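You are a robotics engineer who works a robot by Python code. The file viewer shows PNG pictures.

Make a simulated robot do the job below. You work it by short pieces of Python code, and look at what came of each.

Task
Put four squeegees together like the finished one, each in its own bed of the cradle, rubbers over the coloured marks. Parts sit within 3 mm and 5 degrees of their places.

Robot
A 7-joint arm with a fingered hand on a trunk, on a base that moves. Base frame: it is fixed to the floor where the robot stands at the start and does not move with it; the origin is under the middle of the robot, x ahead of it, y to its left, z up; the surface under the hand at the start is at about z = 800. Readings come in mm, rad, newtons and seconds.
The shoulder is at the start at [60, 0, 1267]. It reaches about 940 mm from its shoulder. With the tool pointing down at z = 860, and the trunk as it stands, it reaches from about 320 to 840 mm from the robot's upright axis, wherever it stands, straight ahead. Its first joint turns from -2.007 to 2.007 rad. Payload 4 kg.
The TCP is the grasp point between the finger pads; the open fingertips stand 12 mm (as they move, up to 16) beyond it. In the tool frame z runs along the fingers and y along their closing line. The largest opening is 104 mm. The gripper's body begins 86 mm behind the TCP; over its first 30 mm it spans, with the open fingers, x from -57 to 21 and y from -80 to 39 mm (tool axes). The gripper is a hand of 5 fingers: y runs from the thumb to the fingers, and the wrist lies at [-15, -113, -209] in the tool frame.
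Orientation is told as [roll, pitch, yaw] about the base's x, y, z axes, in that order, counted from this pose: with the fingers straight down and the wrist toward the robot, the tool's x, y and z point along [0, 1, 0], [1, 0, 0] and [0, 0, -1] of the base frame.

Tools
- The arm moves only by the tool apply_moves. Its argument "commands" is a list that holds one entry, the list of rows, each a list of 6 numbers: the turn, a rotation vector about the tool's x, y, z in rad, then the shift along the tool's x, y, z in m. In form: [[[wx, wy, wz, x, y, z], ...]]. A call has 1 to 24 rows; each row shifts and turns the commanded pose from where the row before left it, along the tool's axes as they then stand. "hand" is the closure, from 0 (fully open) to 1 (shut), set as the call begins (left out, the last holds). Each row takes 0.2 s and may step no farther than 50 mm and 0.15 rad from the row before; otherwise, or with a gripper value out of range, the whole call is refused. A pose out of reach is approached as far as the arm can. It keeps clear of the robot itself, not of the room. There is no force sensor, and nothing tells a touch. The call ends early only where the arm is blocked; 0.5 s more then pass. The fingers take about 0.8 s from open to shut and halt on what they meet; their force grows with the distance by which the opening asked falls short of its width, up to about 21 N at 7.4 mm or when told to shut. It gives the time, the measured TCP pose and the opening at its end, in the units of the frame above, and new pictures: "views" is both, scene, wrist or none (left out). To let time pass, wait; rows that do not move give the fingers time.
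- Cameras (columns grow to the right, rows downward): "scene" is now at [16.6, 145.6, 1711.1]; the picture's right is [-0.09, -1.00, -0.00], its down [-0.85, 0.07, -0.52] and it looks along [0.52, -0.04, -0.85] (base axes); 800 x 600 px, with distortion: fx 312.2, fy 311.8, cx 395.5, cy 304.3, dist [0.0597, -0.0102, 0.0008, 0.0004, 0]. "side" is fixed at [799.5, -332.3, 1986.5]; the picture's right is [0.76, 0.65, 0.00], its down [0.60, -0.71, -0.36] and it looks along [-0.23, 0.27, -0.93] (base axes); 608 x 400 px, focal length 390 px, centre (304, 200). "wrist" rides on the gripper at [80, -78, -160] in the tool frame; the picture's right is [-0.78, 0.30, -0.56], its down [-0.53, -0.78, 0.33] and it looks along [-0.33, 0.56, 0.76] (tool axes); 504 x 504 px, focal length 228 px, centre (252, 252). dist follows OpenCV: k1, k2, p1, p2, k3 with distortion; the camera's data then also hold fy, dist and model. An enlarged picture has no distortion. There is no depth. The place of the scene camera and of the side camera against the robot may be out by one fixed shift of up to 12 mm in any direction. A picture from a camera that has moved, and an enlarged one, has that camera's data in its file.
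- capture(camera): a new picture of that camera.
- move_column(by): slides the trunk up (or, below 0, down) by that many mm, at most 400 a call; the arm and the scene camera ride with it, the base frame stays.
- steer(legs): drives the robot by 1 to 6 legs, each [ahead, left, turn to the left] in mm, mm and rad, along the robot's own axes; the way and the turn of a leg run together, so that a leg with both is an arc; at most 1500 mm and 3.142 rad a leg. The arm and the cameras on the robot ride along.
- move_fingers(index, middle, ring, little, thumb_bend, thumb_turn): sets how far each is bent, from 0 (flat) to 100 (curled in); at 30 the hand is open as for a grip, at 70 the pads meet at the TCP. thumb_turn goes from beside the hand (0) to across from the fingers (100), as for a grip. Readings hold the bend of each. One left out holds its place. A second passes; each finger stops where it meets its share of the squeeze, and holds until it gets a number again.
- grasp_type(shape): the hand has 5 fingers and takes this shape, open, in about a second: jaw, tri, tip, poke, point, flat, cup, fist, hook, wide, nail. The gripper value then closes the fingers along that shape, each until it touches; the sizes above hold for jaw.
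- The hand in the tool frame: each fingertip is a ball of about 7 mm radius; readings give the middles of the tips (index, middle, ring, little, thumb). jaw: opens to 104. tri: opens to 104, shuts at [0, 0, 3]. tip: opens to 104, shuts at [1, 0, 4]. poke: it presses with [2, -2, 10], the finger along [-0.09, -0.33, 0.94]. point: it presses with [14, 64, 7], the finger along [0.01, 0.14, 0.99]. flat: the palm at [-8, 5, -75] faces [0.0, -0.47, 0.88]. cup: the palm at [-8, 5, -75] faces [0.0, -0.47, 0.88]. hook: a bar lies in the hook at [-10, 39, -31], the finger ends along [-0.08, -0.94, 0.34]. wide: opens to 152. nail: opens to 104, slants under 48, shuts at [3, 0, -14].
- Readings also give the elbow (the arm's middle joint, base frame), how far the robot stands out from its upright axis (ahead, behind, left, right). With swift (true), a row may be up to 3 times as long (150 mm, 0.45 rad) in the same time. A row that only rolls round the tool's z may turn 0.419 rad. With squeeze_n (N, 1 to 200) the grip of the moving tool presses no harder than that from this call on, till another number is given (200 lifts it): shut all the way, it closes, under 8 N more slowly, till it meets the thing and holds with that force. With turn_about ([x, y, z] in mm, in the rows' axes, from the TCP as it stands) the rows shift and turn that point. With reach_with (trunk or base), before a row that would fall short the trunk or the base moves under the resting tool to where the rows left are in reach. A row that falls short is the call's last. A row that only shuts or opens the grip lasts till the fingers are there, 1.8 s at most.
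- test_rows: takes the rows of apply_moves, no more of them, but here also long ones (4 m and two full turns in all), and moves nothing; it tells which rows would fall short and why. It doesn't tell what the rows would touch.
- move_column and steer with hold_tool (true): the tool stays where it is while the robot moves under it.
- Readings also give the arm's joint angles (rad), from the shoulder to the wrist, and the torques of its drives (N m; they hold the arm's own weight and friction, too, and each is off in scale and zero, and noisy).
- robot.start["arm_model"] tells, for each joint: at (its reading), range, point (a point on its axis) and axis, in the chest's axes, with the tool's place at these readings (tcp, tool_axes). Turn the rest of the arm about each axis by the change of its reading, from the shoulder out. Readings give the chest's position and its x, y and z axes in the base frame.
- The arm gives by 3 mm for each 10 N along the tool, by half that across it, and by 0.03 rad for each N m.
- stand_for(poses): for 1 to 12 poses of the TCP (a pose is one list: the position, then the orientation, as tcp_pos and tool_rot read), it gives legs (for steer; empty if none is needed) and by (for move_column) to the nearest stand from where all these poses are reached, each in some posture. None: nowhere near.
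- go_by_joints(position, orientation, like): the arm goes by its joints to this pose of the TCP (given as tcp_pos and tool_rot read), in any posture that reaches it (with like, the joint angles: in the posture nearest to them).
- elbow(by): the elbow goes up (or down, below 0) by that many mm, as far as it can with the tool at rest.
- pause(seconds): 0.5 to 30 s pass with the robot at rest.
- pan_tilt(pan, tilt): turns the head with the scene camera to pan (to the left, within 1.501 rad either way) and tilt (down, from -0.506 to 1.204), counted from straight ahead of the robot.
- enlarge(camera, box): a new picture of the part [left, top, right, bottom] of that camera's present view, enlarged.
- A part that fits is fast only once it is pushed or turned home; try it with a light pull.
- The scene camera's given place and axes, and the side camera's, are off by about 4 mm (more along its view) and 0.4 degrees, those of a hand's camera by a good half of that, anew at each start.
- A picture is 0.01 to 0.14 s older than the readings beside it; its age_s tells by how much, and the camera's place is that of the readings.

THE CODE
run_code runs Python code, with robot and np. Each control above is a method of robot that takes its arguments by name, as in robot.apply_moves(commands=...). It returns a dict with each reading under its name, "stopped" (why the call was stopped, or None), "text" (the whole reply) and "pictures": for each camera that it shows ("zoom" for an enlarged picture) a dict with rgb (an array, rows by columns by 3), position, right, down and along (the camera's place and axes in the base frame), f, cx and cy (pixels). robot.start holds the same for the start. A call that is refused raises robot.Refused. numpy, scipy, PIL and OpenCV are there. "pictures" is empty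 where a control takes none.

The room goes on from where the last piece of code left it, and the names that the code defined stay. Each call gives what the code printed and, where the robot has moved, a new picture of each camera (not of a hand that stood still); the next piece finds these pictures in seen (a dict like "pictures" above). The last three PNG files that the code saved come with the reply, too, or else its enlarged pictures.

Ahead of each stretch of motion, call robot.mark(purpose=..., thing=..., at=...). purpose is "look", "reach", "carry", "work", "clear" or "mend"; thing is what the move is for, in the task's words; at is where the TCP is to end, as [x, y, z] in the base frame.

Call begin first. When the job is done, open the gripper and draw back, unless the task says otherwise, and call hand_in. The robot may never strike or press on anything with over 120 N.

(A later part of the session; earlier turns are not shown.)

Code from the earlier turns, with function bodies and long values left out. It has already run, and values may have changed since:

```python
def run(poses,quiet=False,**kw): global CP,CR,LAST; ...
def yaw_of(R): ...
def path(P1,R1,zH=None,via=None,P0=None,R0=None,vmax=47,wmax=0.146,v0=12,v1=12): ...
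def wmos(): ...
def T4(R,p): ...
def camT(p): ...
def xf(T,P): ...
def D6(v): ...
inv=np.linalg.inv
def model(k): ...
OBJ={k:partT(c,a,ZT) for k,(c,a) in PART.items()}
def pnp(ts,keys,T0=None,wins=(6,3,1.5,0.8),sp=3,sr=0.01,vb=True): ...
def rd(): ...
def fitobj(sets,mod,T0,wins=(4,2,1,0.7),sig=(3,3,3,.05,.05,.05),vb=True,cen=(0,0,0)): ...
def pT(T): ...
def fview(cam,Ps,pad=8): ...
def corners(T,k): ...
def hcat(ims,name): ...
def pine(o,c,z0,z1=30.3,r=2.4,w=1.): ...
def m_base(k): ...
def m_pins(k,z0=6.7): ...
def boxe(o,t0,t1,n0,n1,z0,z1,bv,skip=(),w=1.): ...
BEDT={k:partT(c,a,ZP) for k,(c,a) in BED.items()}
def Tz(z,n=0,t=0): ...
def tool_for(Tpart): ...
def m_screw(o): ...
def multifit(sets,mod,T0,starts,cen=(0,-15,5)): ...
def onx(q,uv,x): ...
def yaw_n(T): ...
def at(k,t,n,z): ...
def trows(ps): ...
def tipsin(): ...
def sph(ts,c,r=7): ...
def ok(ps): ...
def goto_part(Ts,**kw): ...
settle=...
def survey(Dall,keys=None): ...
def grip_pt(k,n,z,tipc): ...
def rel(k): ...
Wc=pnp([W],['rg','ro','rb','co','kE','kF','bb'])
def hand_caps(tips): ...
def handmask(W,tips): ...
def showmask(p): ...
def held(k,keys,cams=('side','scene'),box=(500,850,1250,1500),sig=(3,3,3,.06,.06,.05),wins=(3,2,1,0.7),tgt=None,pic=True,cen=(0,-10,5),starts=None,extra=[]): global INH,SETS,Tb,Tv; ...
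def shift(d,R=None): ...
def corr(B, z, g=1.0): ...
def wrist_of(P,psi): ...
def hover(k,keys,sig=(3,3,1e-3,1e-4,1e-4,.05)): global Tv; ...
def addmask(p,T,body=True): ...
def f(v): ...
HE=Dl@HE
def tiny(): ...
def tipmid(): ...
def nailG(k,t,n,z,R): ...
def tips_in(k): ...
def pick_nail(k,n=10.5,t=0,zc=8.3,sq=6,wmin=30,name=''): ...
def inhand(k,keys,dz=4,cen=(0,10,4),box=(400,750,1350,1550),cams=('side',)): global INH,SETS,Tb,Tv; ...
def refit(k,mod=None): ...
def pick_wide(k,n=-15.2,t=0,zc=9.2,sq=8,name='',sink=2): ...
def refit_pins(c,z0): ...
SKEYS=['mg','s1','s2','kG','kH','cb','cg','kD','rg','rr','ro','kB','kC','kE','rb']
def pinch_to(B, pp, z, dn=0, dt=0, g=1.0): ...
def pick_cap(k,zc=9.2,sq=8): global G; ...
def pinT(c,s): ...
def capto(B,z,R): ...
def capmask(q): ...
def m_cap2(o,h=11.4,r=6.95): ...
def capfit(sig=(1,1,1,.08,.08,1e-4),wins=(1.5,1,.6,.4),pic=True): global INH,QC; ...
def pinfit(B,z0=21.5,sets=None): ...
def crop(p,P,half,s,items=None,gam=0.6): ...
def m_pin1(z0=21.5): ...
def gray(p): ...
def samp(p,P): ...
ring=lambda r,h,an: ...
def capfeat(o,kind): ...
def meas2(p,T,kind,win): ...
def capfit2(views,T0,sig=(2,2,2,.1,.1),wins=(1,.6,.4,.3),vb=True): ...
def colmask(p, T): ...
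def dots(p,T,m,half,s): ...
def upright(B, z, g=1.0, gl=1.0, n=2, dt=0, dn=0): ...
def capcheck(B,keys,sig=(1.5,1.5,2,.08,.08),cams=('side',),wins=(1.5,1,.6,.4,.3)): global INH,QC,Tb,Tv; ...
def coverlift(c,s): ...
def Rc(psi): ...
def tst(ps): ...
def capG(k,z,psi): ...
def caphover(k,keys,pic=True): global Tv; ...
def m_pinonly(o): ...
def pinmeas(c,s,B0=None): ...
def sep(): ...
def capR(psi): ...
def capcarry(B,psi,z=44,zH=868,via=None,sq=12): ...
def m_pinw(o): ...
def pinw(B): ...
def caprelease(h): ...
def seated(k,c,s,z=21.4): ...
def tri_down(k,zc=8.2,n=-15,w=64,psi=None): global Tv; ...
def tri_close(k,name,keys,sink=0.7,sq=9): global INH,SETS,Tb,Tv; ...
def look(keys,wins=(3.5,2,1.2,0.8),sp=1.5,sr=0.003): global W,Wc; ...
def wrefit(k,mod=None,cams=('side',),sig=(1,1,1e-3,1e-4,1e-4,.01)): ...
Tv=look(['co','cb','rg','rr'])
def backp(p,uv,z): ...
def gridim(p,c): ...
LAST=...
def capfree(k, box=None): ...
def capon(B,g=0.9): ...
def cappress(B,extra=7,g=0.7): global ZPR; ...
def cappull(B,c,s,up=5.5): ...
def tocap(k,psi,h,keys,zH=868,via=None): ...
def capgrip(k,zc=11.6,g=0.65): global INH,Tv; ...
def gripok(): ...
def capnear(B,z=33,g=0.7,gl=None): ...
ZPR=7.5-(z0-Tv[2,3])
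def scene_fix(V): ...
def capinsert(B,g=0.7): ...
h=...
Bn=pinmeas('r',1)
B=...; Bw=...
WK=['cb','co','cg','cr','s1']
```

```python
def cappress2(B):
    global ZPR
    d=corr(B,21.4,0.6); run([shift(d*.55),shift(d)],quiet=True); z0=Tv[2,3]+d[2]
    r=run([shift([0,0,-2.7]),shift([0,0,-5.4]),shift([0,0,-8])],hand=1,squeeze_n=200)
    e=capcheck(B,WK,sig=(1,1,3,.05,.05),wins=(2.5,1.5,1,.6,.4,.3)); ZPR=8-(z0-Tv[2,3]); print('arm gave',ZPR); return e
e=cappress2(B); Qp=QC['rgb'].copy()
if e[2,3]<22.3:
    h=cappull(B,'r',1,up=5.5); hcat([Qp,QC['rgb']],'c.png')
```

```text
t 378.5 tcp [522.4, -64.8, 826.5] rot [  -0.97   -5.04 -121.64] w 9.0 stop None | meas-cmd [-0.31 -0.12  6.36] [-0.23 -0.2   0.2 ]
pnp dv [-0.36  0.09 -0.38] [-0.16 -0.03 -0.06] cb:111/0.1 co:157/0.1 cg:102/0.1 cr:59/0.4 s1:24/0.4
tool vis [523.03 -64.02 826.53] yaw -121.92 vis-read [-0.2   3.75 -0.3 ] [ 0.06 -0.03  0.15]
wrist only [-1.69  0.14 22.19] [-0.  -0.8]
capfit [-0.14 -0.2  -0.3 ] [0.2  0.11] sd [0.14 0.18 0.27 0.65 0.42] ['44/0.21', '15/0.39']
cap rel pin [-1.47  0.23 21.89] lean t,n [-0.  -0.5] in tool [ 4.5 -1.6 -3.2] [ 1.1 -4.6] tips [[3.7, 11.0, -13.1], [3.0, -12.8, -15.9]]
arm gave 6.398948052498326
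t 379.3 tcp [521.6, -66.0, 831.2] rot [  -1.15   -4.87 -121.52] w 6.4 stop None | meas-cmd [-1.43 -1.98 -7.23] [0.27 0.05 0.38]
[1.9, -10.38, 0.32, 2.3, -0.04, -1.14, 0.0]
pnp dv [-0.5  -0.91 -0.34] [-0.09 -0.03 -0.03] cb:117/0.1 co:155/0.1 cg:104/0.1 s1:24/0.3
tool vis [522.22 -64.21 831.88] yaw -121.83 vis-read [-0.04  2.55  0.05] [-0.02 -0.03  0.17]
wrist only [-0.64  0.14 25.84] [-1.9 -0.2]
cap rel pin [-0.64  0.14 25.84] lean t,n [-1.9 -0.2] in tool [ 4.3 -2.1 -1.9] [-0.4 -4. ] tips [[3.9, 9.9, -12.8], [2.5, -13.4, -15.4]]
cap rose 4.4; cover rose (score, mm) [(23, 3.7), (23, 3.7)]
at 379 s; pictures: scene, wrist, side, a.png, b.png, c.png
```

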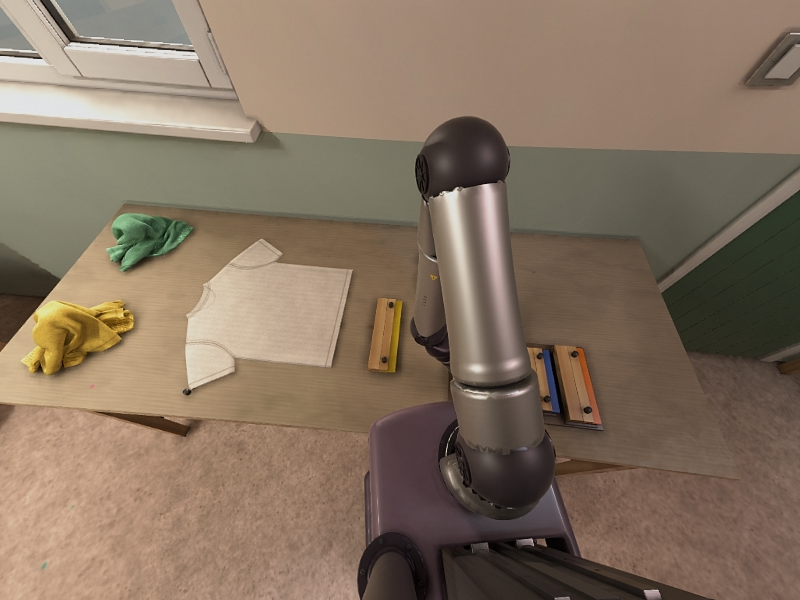

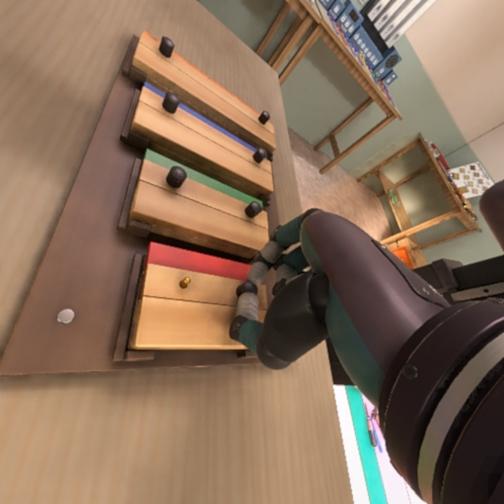

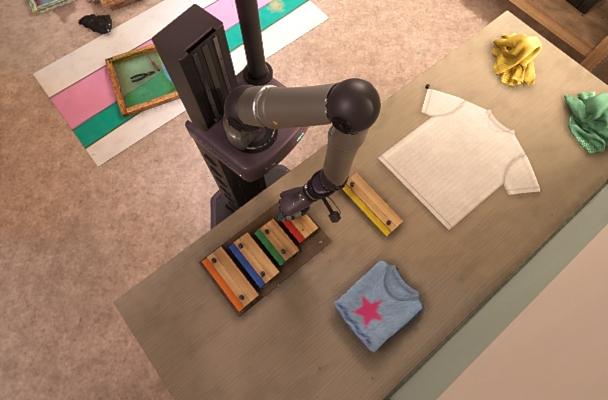

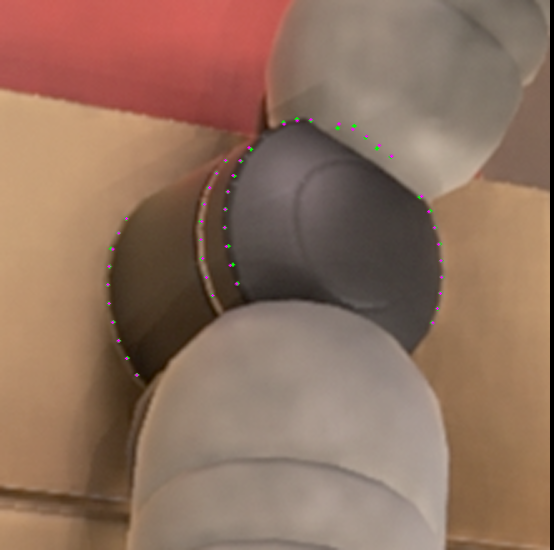

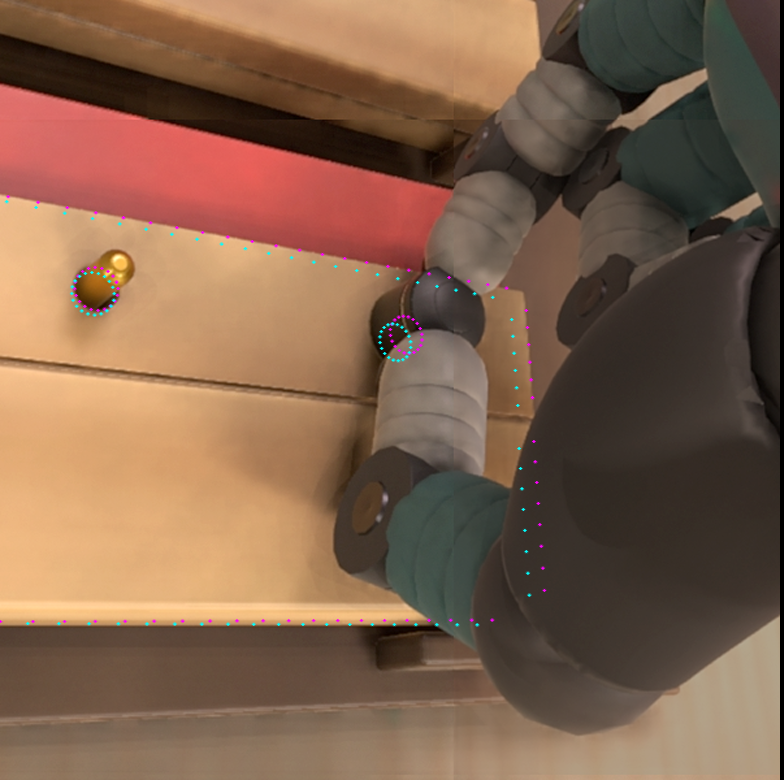

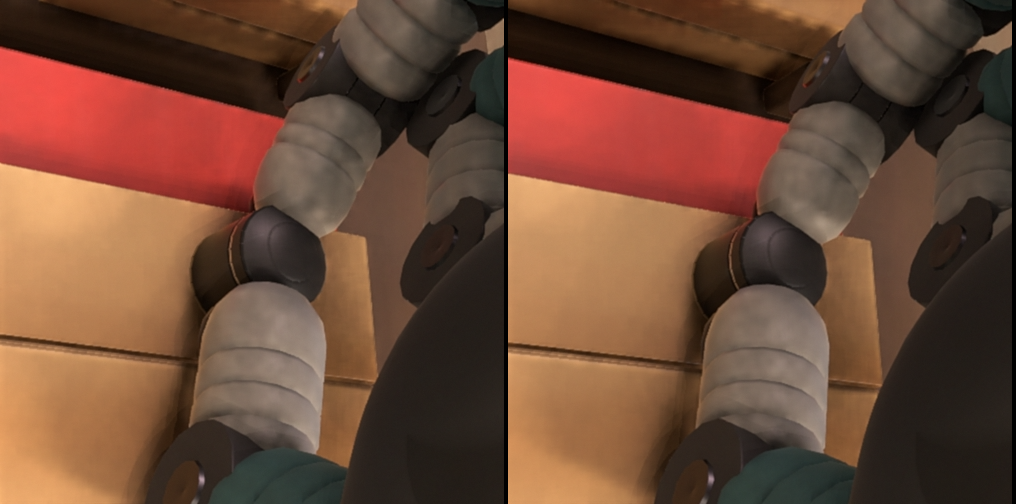

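```python
OBJ['kB']=T4(np.eye(3),xf(B,[-1,0,21.4]))
print(tst(path(capG('kA',25,62),Rc(62),zH=875,via=(630,290))+[(capG('kA',11,62),Rc(62))]))
tocap('kA',62,h-0.4,[],zH=875,via=(630,290))
OBJ['cr']=OBJ['cr']@Tz(0,0,-0.5); Bn=pinmeas('r',-1)
```

```text
every row is in reach
t 387.6 tcp [564.0, 643.0, 806.7] rot [ 0.17 -2.64 62.28] w 25.7 stop None | meas-cmd [-5.56 -2.75 -3.66] [-0.24  0.32  0.29]
pnp dv [-0.26 -0.61  0.32] [ 0.02 -0.01  0.  ] kA:28/0.2
tool vis [566.84 644.7  807.53] yaw 61.87 vis-read [2.59 1.03 0.43] [-0.06  0.02  0.15]
capfit [-0.02  0.01  0.  ] [ 0. -0.] sd [0.03 0.03 0.   0.01 0.01] ['75/0.34']
pinch rel cap [-2.59 -1.   22.19] [[2.1, 19.5, -14.3], [2.4, -21.2, -15.2]]
pnp dv [ 0.18 -0.01  0.04] [ 0.    0.02 -0.01] s1:24/0.3 cb:158/0.1 co:146/0.1 cg:121/0.1
fit dv [ 0.58 -0.    0.03] [ 0.43 -0.24 -0.  ] sd [0.17 0.22 0.44] [1.58 0.68 0.31] ['107/0.1', '72/0.1']
cr rel (array([ 0.49,  0.11, 11.03]), array([ 0.43, -0.24, -0.04]))
cr flat (array([ 0.48,  0.06, 11.  ]), array([ 0., -0.,  0.]))
pnp dv [ 0.16 -0.02  0.05] [ 0.    0.02 -0.01] s1:24/0.3 cb:156/0.1 co:146/0.1 cg:121/0.1
side [0.27 0.56] scene [-0.29  0.38] both [-0.18  0.36] pin rel bed [-24.69   0.42]
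at 388 s; pictures: scene, wrist, side, a.png, b.png
```

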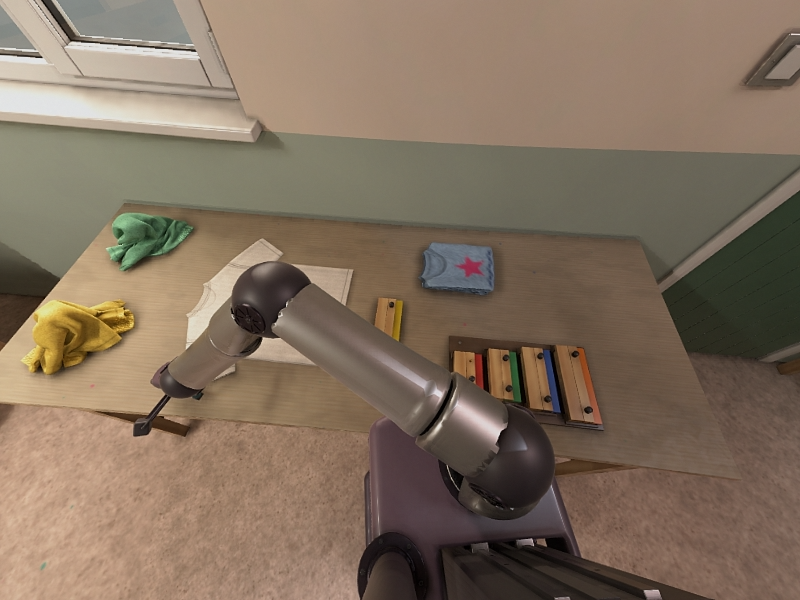

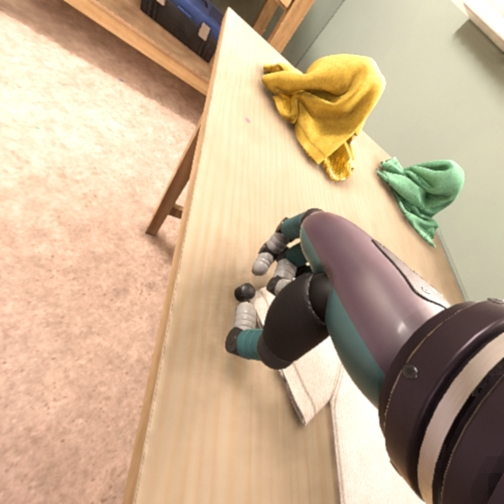

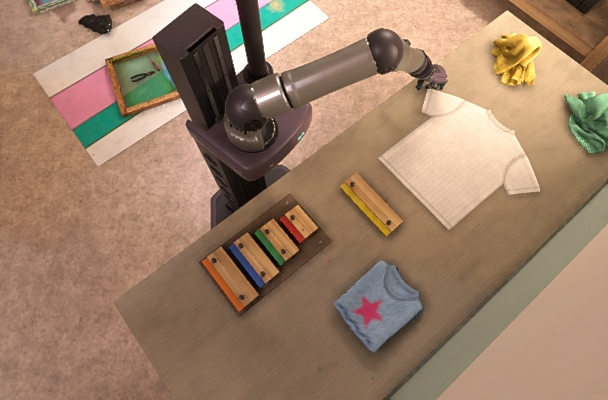

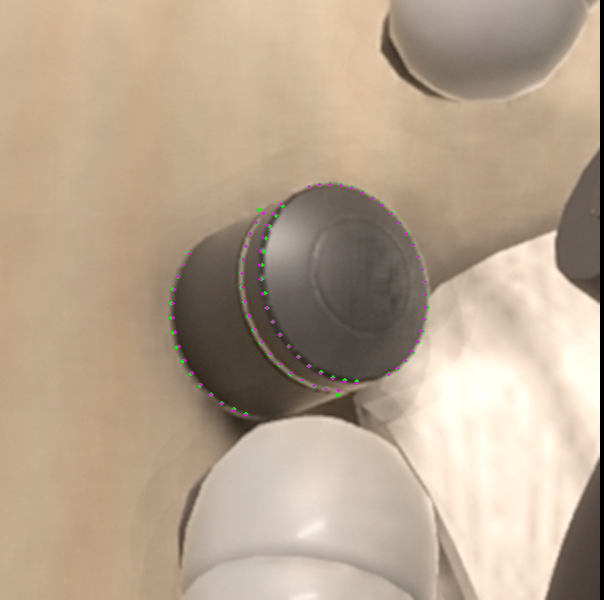

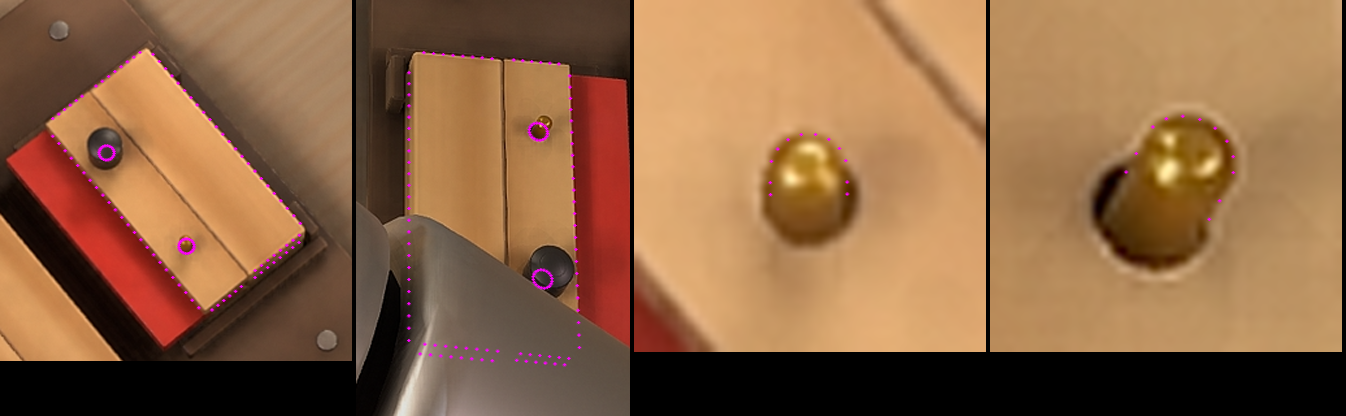

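```python
T=capfree('kA'); dd=T[:3,3]-OBJ['kA'][:3,3]; print(dd); OBJ['kA'][:3,3]+=dd*0.5
capgrip('kA',zc=11.3,g=0.85); print(gripok())
```

```text
capfit [-0.56 -0.21  0.82] [0. 0.] sd [0.24 0.09 0.34 0.01 0.01] ['74/0.25']
[-0.56 -0.21  0.82]
t 390.5 tcp [566.0, 645.9, 796.8] rot [ 0.34 -2.64 62.11] w 7.9 stop None | meas-cmd [-2.81  0.45 -0.25] [0.09 0.07 0.24]
score [34, 14, 34, 19, 28, 20] in tool [ 3.5 -2.1 -3. ] [ 0.8 -3.5] tips rel cap (tool axes) [[-0.5, 12.3, -10.9], [-0.1, -11.9, -11.9]]
True
at 390 s; pictures: scene, wrist, side, a.png
```

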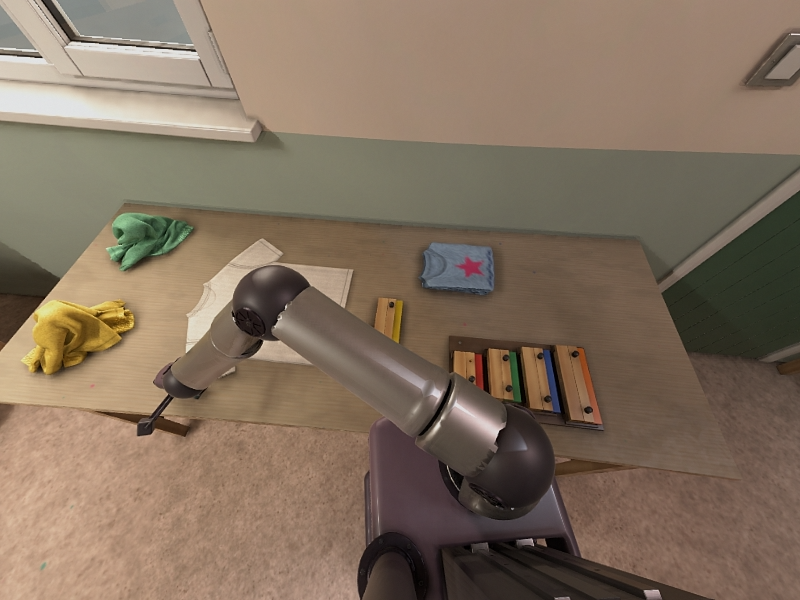

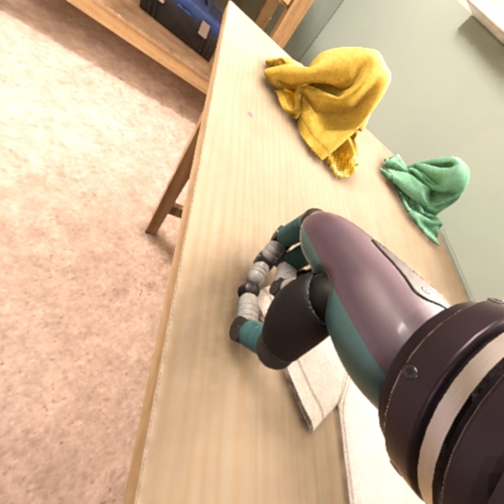

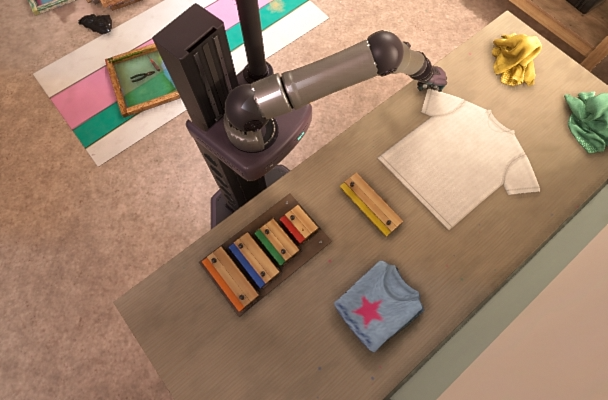

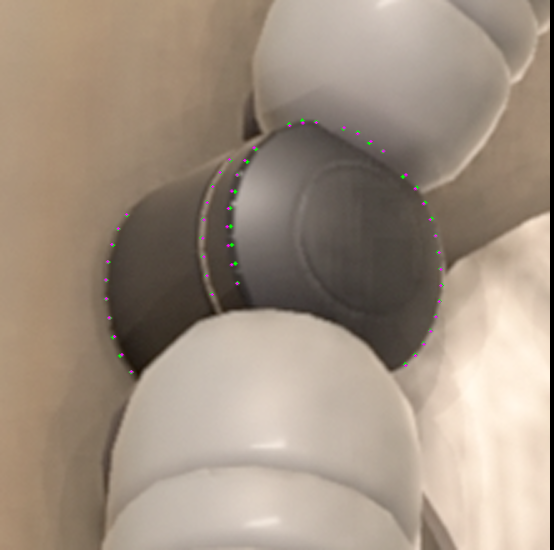

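```python
B=Bn; capcarry(B,-110,z=46,zH=875,via=(630,290)); WK=['cb','co','cg','cr','s1']; e=capcheck(B,WK); Bw=pinw(B)
```

```text
sep 23.818690140307886
t 396.9 tcp [573.2, -73.4, 850.7] rot [  -0.57   -3.15 -109.21] w 6.5 stop None | meas-cmd [ 1.5   0.69 -0.06] [ 0.22 -0.33  0.76]
pnp dv [-1.5  -0.28 -0.2 ] [-0.12 -0.05 -0.07] cb:99/0.1 co:146/0.1 cg:74/0.1 cr:71/0.1 s1:24/0.3
tool vis [574.11 -71.93 851.23] yaw -109.48 vis-read [ 0.    3.08 -0.86] [ 0.03 -0.04  0.19]
wrist only [-3.25 -2.86 46.31] [ 1.  -1.1]
capfit [ 0.13  0.04 -0.17] [-0.17 -0.08] sd [0.19 0.08 0.25 0.79 0.35] ['48/0.22', '12/0.17']
cap rel pin [-3.13 -2.79 46.14] lean t,n [ 0.9 -0.9] in tool [ 4.6 -2.5 -2.7] [ 1.5 -2.4] tips [[5.5, 9.5, -14.1], [2.2, -14.2, -15.1]]
fit dv [-0.01  0.14 -0.  ] [-0.  0.  0.] sd [0.95 0.8  0.  ] [0.01 0.01 0.01] ['4/0.2']
wrist pin [-0.01  0.14]
at 397 s; pictures: scene, wrist, side, a.png, b.png
```

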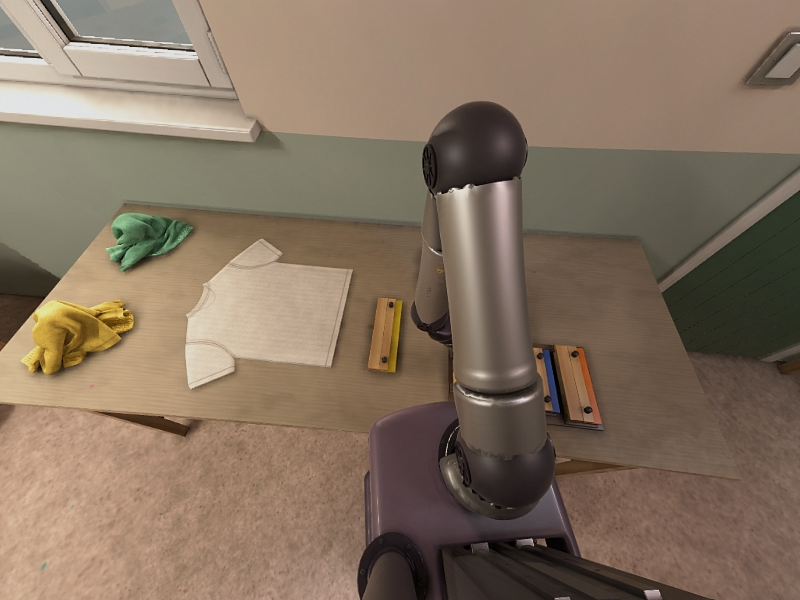

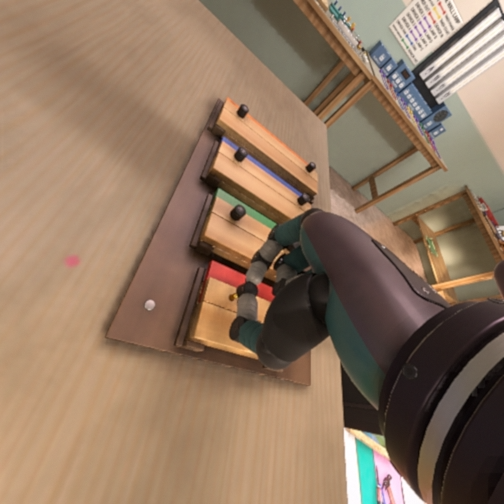

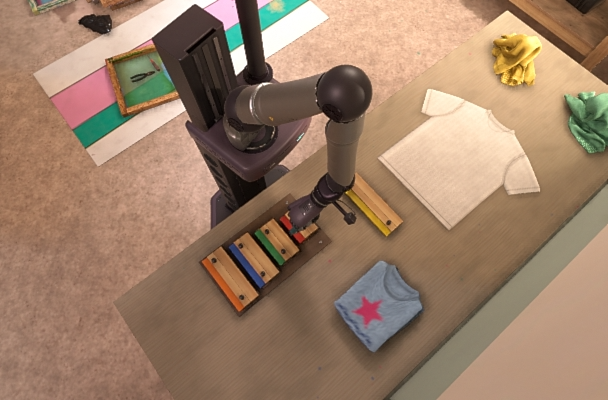

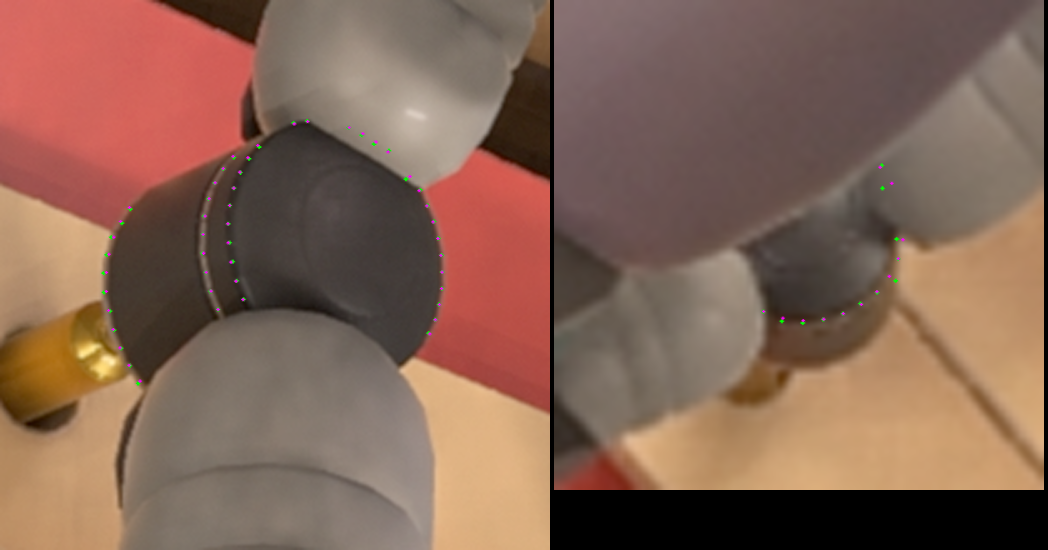

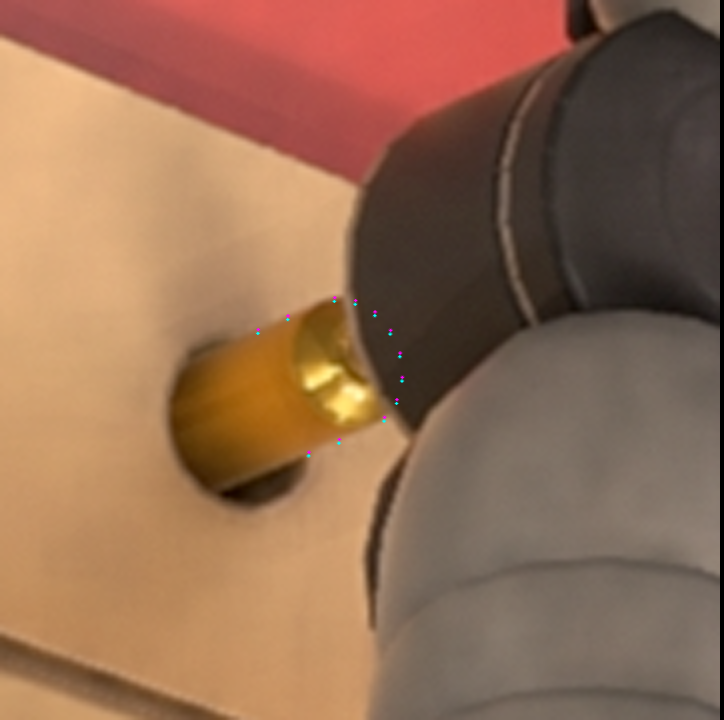

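```python
B[:3,3]=0.3*B[:3,3]+0.7*Bw[:3,3]; e=capinsert(B,0.82)
```

```text
t 397.8 tcp [570.3, -75.3, 837.8] rot [  -0.63   -3.15 -109.15] w 6.5 stop None | meas-cmd [-0.87 -1.5  -0.28] [0.09 0.1  0.32]
pnp dv [-0.28 -0.62 -0.27] [-0.15 -0.03 -0.02] cb:90/0.1 co:155/0.1 cg:69/0.1 cr:71/0.1 s1:24/0.3
tool vis [571.09 -74.9  837.97] yaw -109.41 vis-read [-0.93  2.92  0.02] [ 0.03 -0.04  0.13]
wrist only [-0.42  0.77 32.56] [ 0.5 -1.1]
capfit [ 0.02  0.01 -0.03] [-0.03 -0.01] sd [0.17 0.08 0.24 0.58 0.27] ['48/0.11', '12/0.13']
cap rel pin [-0.4   0.78 32.53] lean t,n [ 0.4 -1.1] in tool [ 4.4 -2.2 -2.3] [ 1.2 -2.2] tips [[5.5, 9.5, -14.1], [2.2, -14.2, -15.1]]
t 398.8 tcp [571.2, -74.9, 831.7] rot [  -0.63   -3.15 -109.21] w 7.3 stop None | meas-cmd [ 0.27 -0.54  0.26] [0.13 0.02 0.2 ]
pnp dv [-1.65 -2.26 -1.06] [-0.66  0.23  0.26] cb:104/0.2 co:161/0.1 cg:51/0.2 cr:47/0.4 s1:24/0.3
tool vis [572.54 -73.69 832.87] yaw -110.07 vis-read [0.18 3.42 0.41] [ 0.23  0.06 -0.47]
wrist only [-0.98 -0.68 27.43] [-4.8  0. ]
capfit [-0.01  0.    0.02] [-0.01 -0.02] sd [0.17 0.09 0.28 0.69 0.3 ] ['48/0.17', '6/0.88']
cap rel pin [-0.99 -0.68 27.45] lean t,n [-4.8  0. ] in tool [ 3.7 -2.2 -2.4] [-3.9 -2.3] tips [[5.5, 9.5, -14.1], [2.2, -14.2, -15.1]]
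at 399 s; pictures: scene, wrist, side, a.png
```

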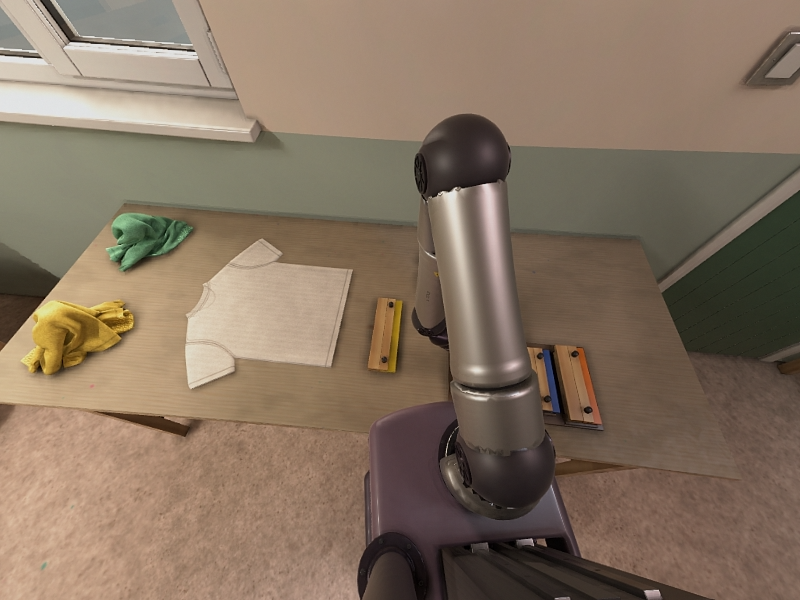

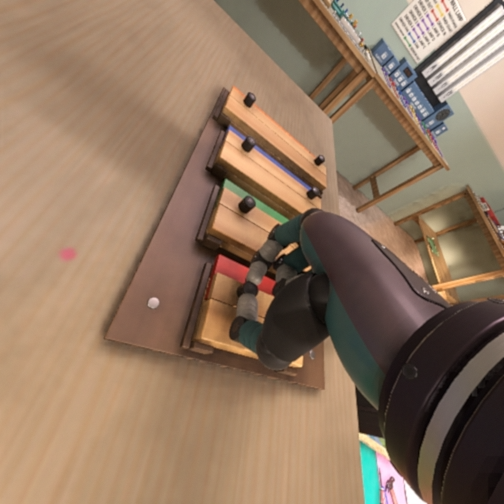

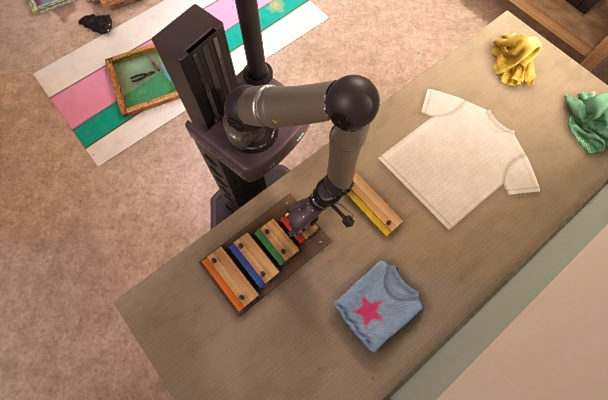

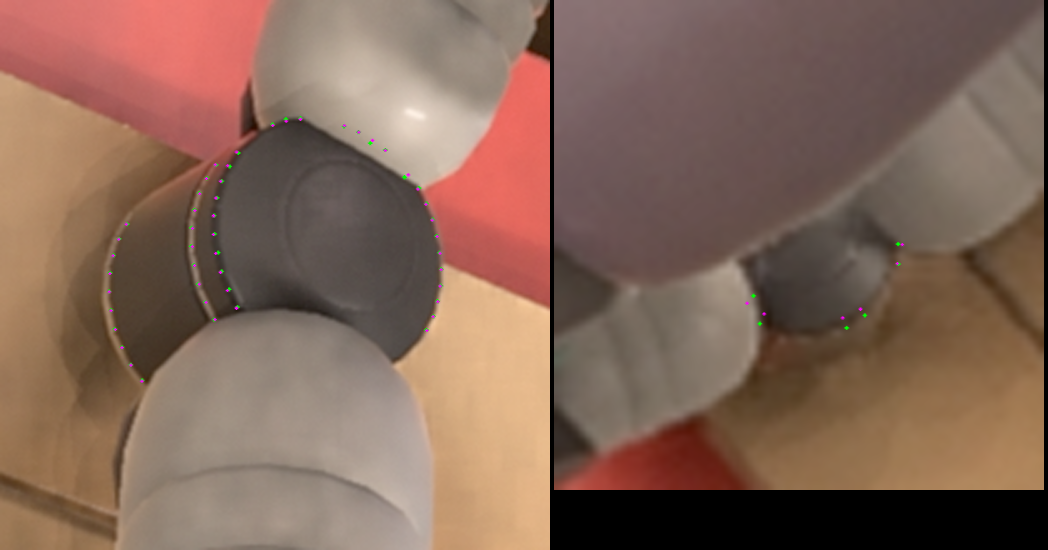

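```python
e=capcheck(B,['cb','co','cg','s1'])
k='cr'; Vs=[addmask(p,Tv) for p in fview('side',corners(OBJ[k],k))]
T=fitobj([Wc,Vs],model(k),OBJ[k],wins=(2,1.5,1,.7),sig=(1.5,1.5,1,.03,.05,.02))
print(pT(inv(OBJ[k])@T), pT(inv(BEDT['r'])@T))
hcat([crop(Wc[0],xf(B,[0,-8,20]),300,1.6,[(T,model(k)),(OBJ[k],model(k))],gam=.8)],'b.png')
```

```text
pnp dv [-1.75 -0.61  0.26] [-0.07 -0.04 -0.03] cb:97/0.1 co:156/0.1 cg:65/0.1 s1:24/0.4
tool vis [572.44 -74.72 831.28] yaw -109.43 vis-read [ 0.08  2.4  -1.18] [-0.03 -0.05  0.18]
wrist only [-1.06  0.29 25.89] [-4.6 -0.3]
capfit [-0.07 -0.04  0.11] [0.05 0.  ] sd [0.15 0.08 0.24 0.68 0.3 ] ['48/0.18', '10/0.18']
cap rel pin [-1.12  0.24 25.99] lean t,n [-4.6 -0.4] in tool [ 3.8 -2.3 -2.5] [-3.9 -2.2] tips [[5.5, 9.5, -14.1], [2.2, -14.2, -15.1]]
fit dv [-1.83  0.22 -0.37] [0.54 0.98 0.58] sd [0.81 0.84 1.4 ] [2.24 2.02 1.03] ['52/0.1', '30/0.2']
(array([-1.83,  0.22, -0.37]), array([0.55, 0.98, 0.59])) (array([-1.35,  0.28, 10.63]), array([0.55, 0.98, 0.59]))
at 399 s; pictures: a.png, b.png
```

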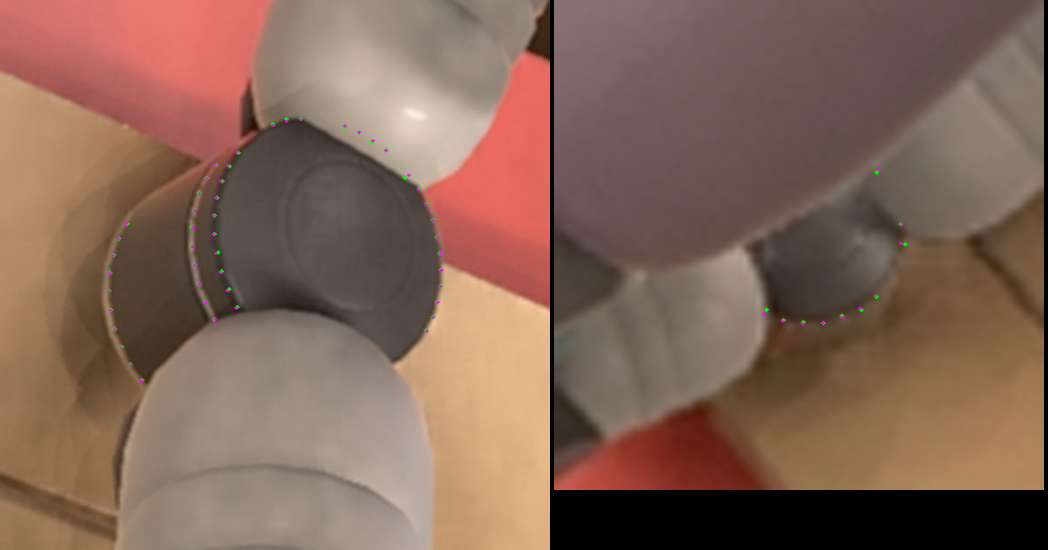

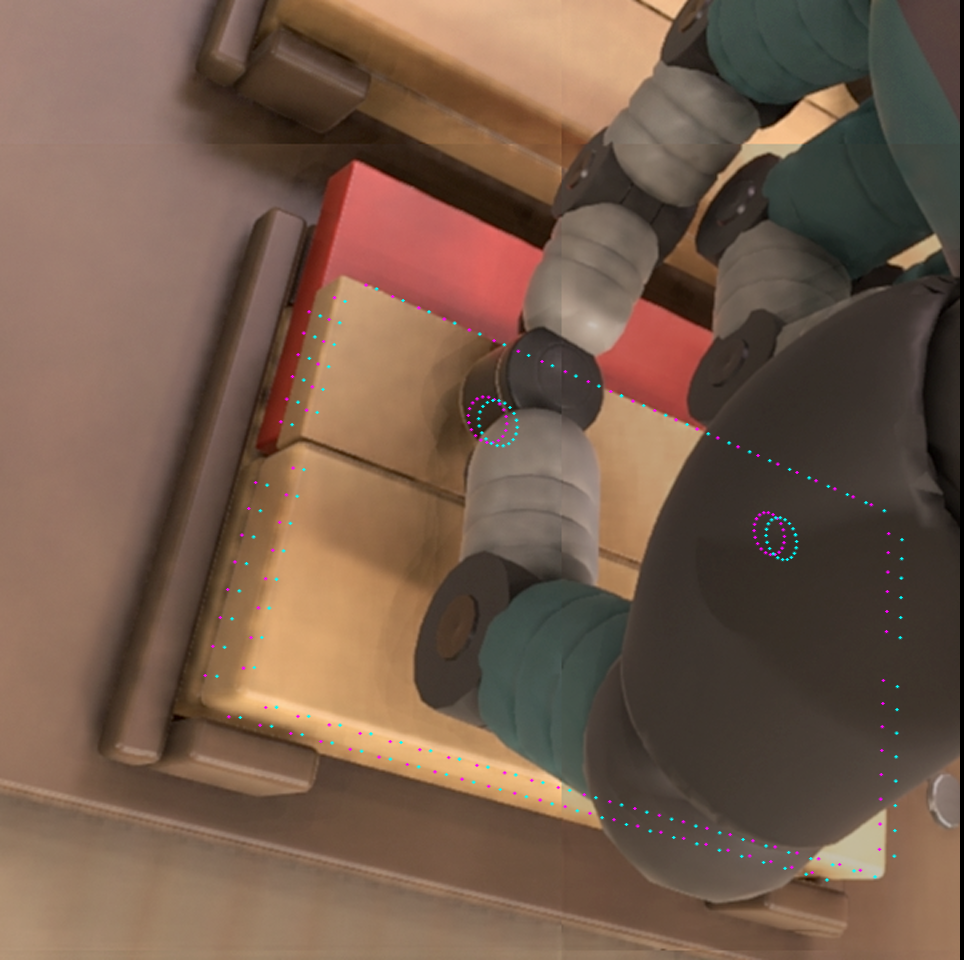

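```python
OBJ['cr']=fitobj([Wc,Vs],model(k),OBJ[k],wins=(2,1.5,1,.7),sig=(2,2,1e-3,1e-4,1e-4,.02)); print(pT(inv(BEDT['r'])@OBJ['cr']))
B=B@T4(np.eye(3),[-0.8,0.1,0]); WK=['cb','co','cg','s1']; e=cappress2(B)
```

```text
fit dv [-1.47  0.01 -0.  ] [-0.    0.    0.14] sd [0.23 0.33 0.  ] [0.01 0.01 0.55] ['53/0.1', '28/0.1']
(array([-0.98,  0.07, 11.  ]), array([ 0.  , -0.  ,  0.14]))
t 400.3 tcp [570.2, -75.7, 825.3] rot [  -0.34   -3.32 -109.26] w 7.8 stop None | meas-cmd [-2.06 -1.09  6.61] [-0.09 -0.25  0.18]
pnp dv [ 0.13 -5.34 -1.91] [-1.27  0.24  0.  ] cb:101/0.2 co:147/0.2 cg:51/0.3 s1:24/0.3
tool vis [572.69 -72.51 828.62] yaw -110.16 vis-read [-0.52  3.09  2.84] [ 0.86  0.19 -0.63]
wrist only [-2.45 -2.58 29.27] [-8.5 -6.6]
capfit [-0.06 -0.02  0.11] [ 0.09 -0.08] sd [0.21 0.1  0.42 1.03 0.51] ['37/0.29']
cap rel pin [-2.51 -2.61 29.37] lean t,n [-8.5 -6.7] in tool [ 5.9 -3.  -8.6] [-6.5  5.6] tips [[4.2, 9.9, -13.5], [4.4, -12.9, -15.2]]
arm gave 9.930222796058501
at 400 s; pictures: scene, wrist, side, a.png
```

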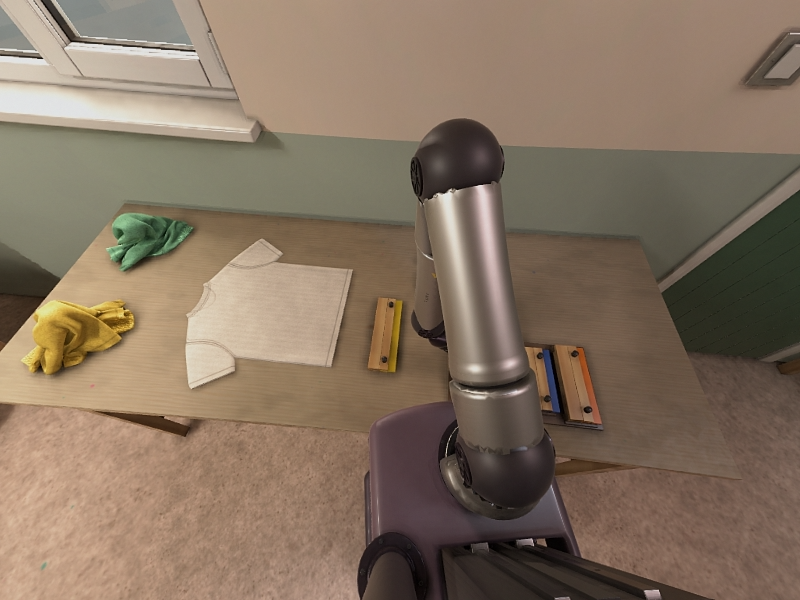

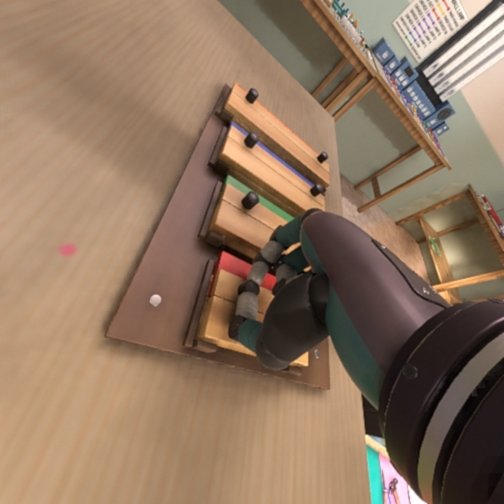

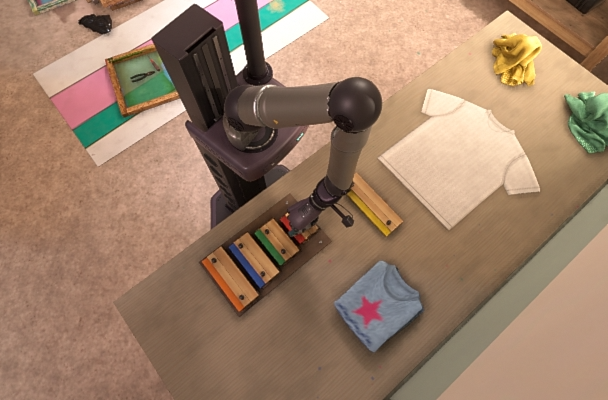

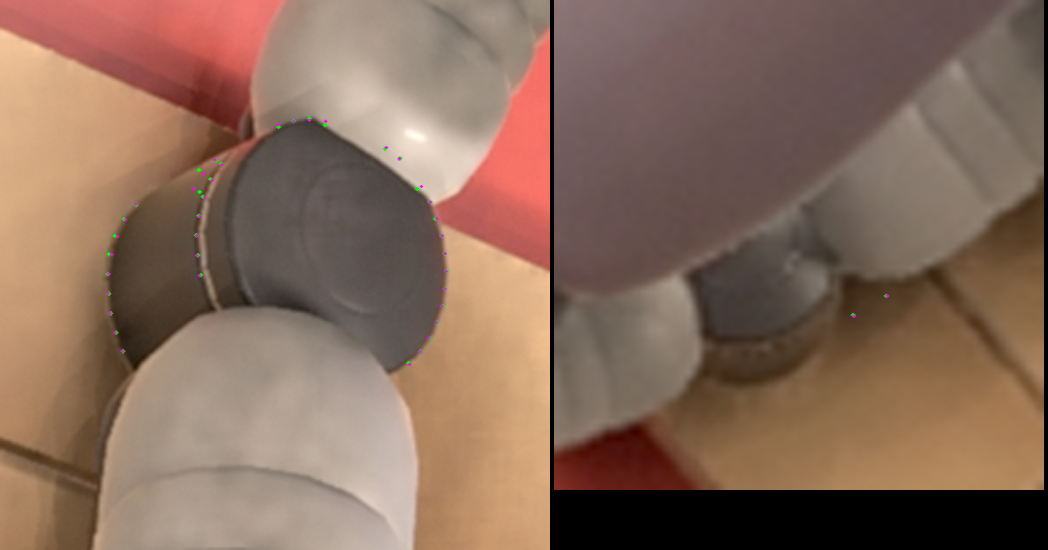

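```python
W=wmos(); W['mask']=handmask(W,LAST['fingertips']); Tr=camT(W)@inv(HE)
res=[]
for dv in ([1.3,3.6,-.6,.2,-.06,-.07],[0,2.4,-1.2,.2,-.06,-.07],[2,2,0,.2,-.06,-.07],[0,4,0,.2,-.06,-.07],[3,4,-1,.2,-.06,-.07]):
    dv=np.array(dv,float); dv[3:]=np.radians(dv[3:])
    Wc_=pnp([W],WK,T0=camT(W)@D6(dv),wins=(2,1.2,.8),sp=1.5,sr=.003); T=camT(Wc_[0])@inv(HE); print(T[:3,3],yaw_of(T[:3,:3]),T[:3,3]-Tr[:3,3]); res.append(Wc_)
```

```text
pnp dv [-0.79 -1.02  1.02] [-0.02  0.03 -0.01] cb:93/0.1 co:157/0.1 cg:62/0.1 s1:24/0.4
[572.04 -74.05 824.93] -109.3780209309057 [-1.17  1.55 -0.85]
pnp dv [0.45 0.17 1.62] [-0.03  0.05 -0.02] cb:94/0.1 co:156/0.1 cg:63/0.1 s1:24/0.4
[572.05 -74.06 824.92] -109.38037766593648 [-1.16  1.54 -0.86]
pnp dv [-1.47  0.52  0.36] [-0.04  0.03 -0.02] cb:86/0.1 co:157/0.1 cg:63/0.1 s1:24/0.4
[572.06 -74.03 824.99] -109.38453491779333 [-1.15  1.57 -0.79]
pnp dv [ 1.23 -4.29 -1.31] [-0.72  0.03 -0.34] cb:90/0.2 co:150/0.2 cg:63/0.2 s1:24/0.3
[572.55 -73.52 827.23] -109.51724200318839 [-0.66  2.08  1.44]
pnp dv [-3.04 -2.71  0.52] [-0.55  0.42  0.3 ] cb:98/0.2 co:152/0.1 cg:51/0.2 s1:24/0.3
[572.09 -73.09 825.97] -110.0390622799441 [-1.12  2.5   0.18]
at 400 s; pictures: 4359_zoom.png, 4360_zoom.png, 4361_zoom.png
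```

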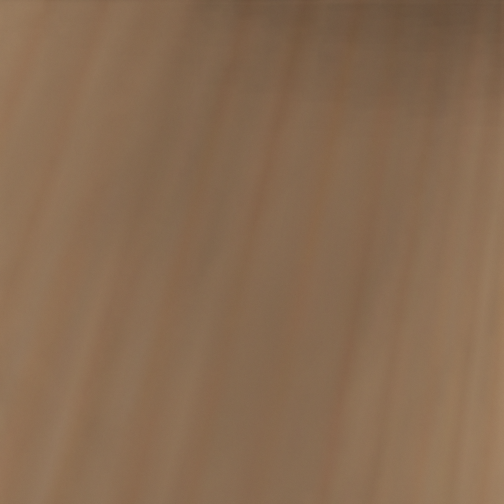

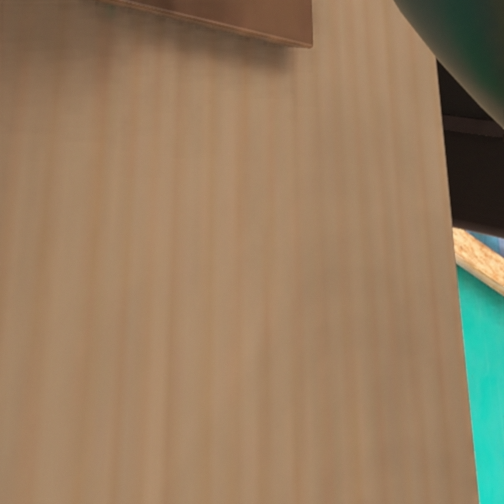

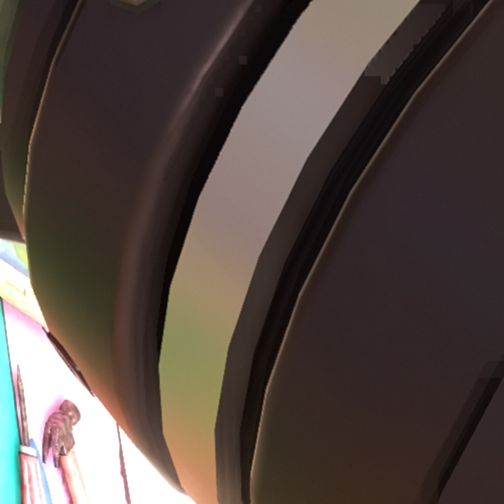

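```python
look0=look
def look(keys,wins=(2.5,1.6,1.2,0.8),sp=1.5,sr=0.002):
    global W,Wc
    W=wmos(); W['mask']=handmask(W,LAST['fingertips']); Tr=camT(W)@inv(HE)
    dv=np.array([0.6,2.5,0.,.18,-.04,-.08]); dv[3:]=np.radians(dv[3:])
    Wc=pnp([W],keys,T0=camT(W)@D6(dv),wins=wins,sp=sp,sr=sr); T=camT(Wc[0])@inv(HE)
    print('tool vis',T[:3,3],'yaw %.2f'%yaw_of(T[:3,:3]),'vis-read',T[:3,3]-Tr[:3,3]); return T
Tv=look(WK); INH=inv(Tv)@B@T4(np.eye(3),[-0.3,-0.3,21.6])
e=capcheck(B,WK,sig=(1,1,1.5,.03,.03),wins=(1.5,1,.6,.4,.3))
k='cr'; Vs=[addmask(p,Tv) for p in fview('side',corners(OBJ[k],k))]
T=fitobj([Wc,Vs],model(k),OBJ[k],wins=(2,1.5,1,.7),sig=(2,2,1e-3,1e-4,1e-4,.02)); print(pT(inv(BEDT['r'])@T))
hcat([crop(Wc[0],xf(B,[0,-8,20]),300,1.4,[(T,model(k))],gam=.8)],'b.png')
```

```text
pnp dv [-0.1   0.06  0.4 ] [-0.01  0.02 -0.01] cb:92/0.1 co:157/0.1 cg:63/0.1 s1:24/0.4
tool vis [572.05 -74.04 824.95] yaw -109.38 vis-read [-1.16  1.55 -0.84]
pnp dv [-0.09  0.05  0.39] [-0.01  0.02 -0.01] cb:90/0.1 co:157/0.1 cg:64/0.1 s1:24/0.4
tool vis [572.05 -74.04 824.96] yaw -109.38 vis-read [-1.16  1.56 -0.83]
wrist only [-0.58  0.06 21.93] [-0.3 -1.3]
capfit [ 0.01  0.02 -0.02] [ 0.09 -0.  ] sd [0.16 0.14 0.28 0.84 0.33] ['43/0.16', '7/0.33']
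cap rel pin [-0.57  0.09 21.91] lean t,n [-0.3 -1.4] in tool [ 4.6 -1.7 -4.7] [ 0.2 -1.9] tips [[4.2, 9.9, -13.5], [4.4, -12.9, -15.2]]
fit dv [ 0.06  0.05 -0.  ] [-0. -0.  0.] sd [0.21 0.36 0.  ] [0.01 0.01 0.58] ['47/0.1', '27/0.2']
(array([-0.92,  0.12, 11.  ]), array([ 0.  , -0.  ,  0.15]))
at 400 s; pictures: a.png, b.png
```

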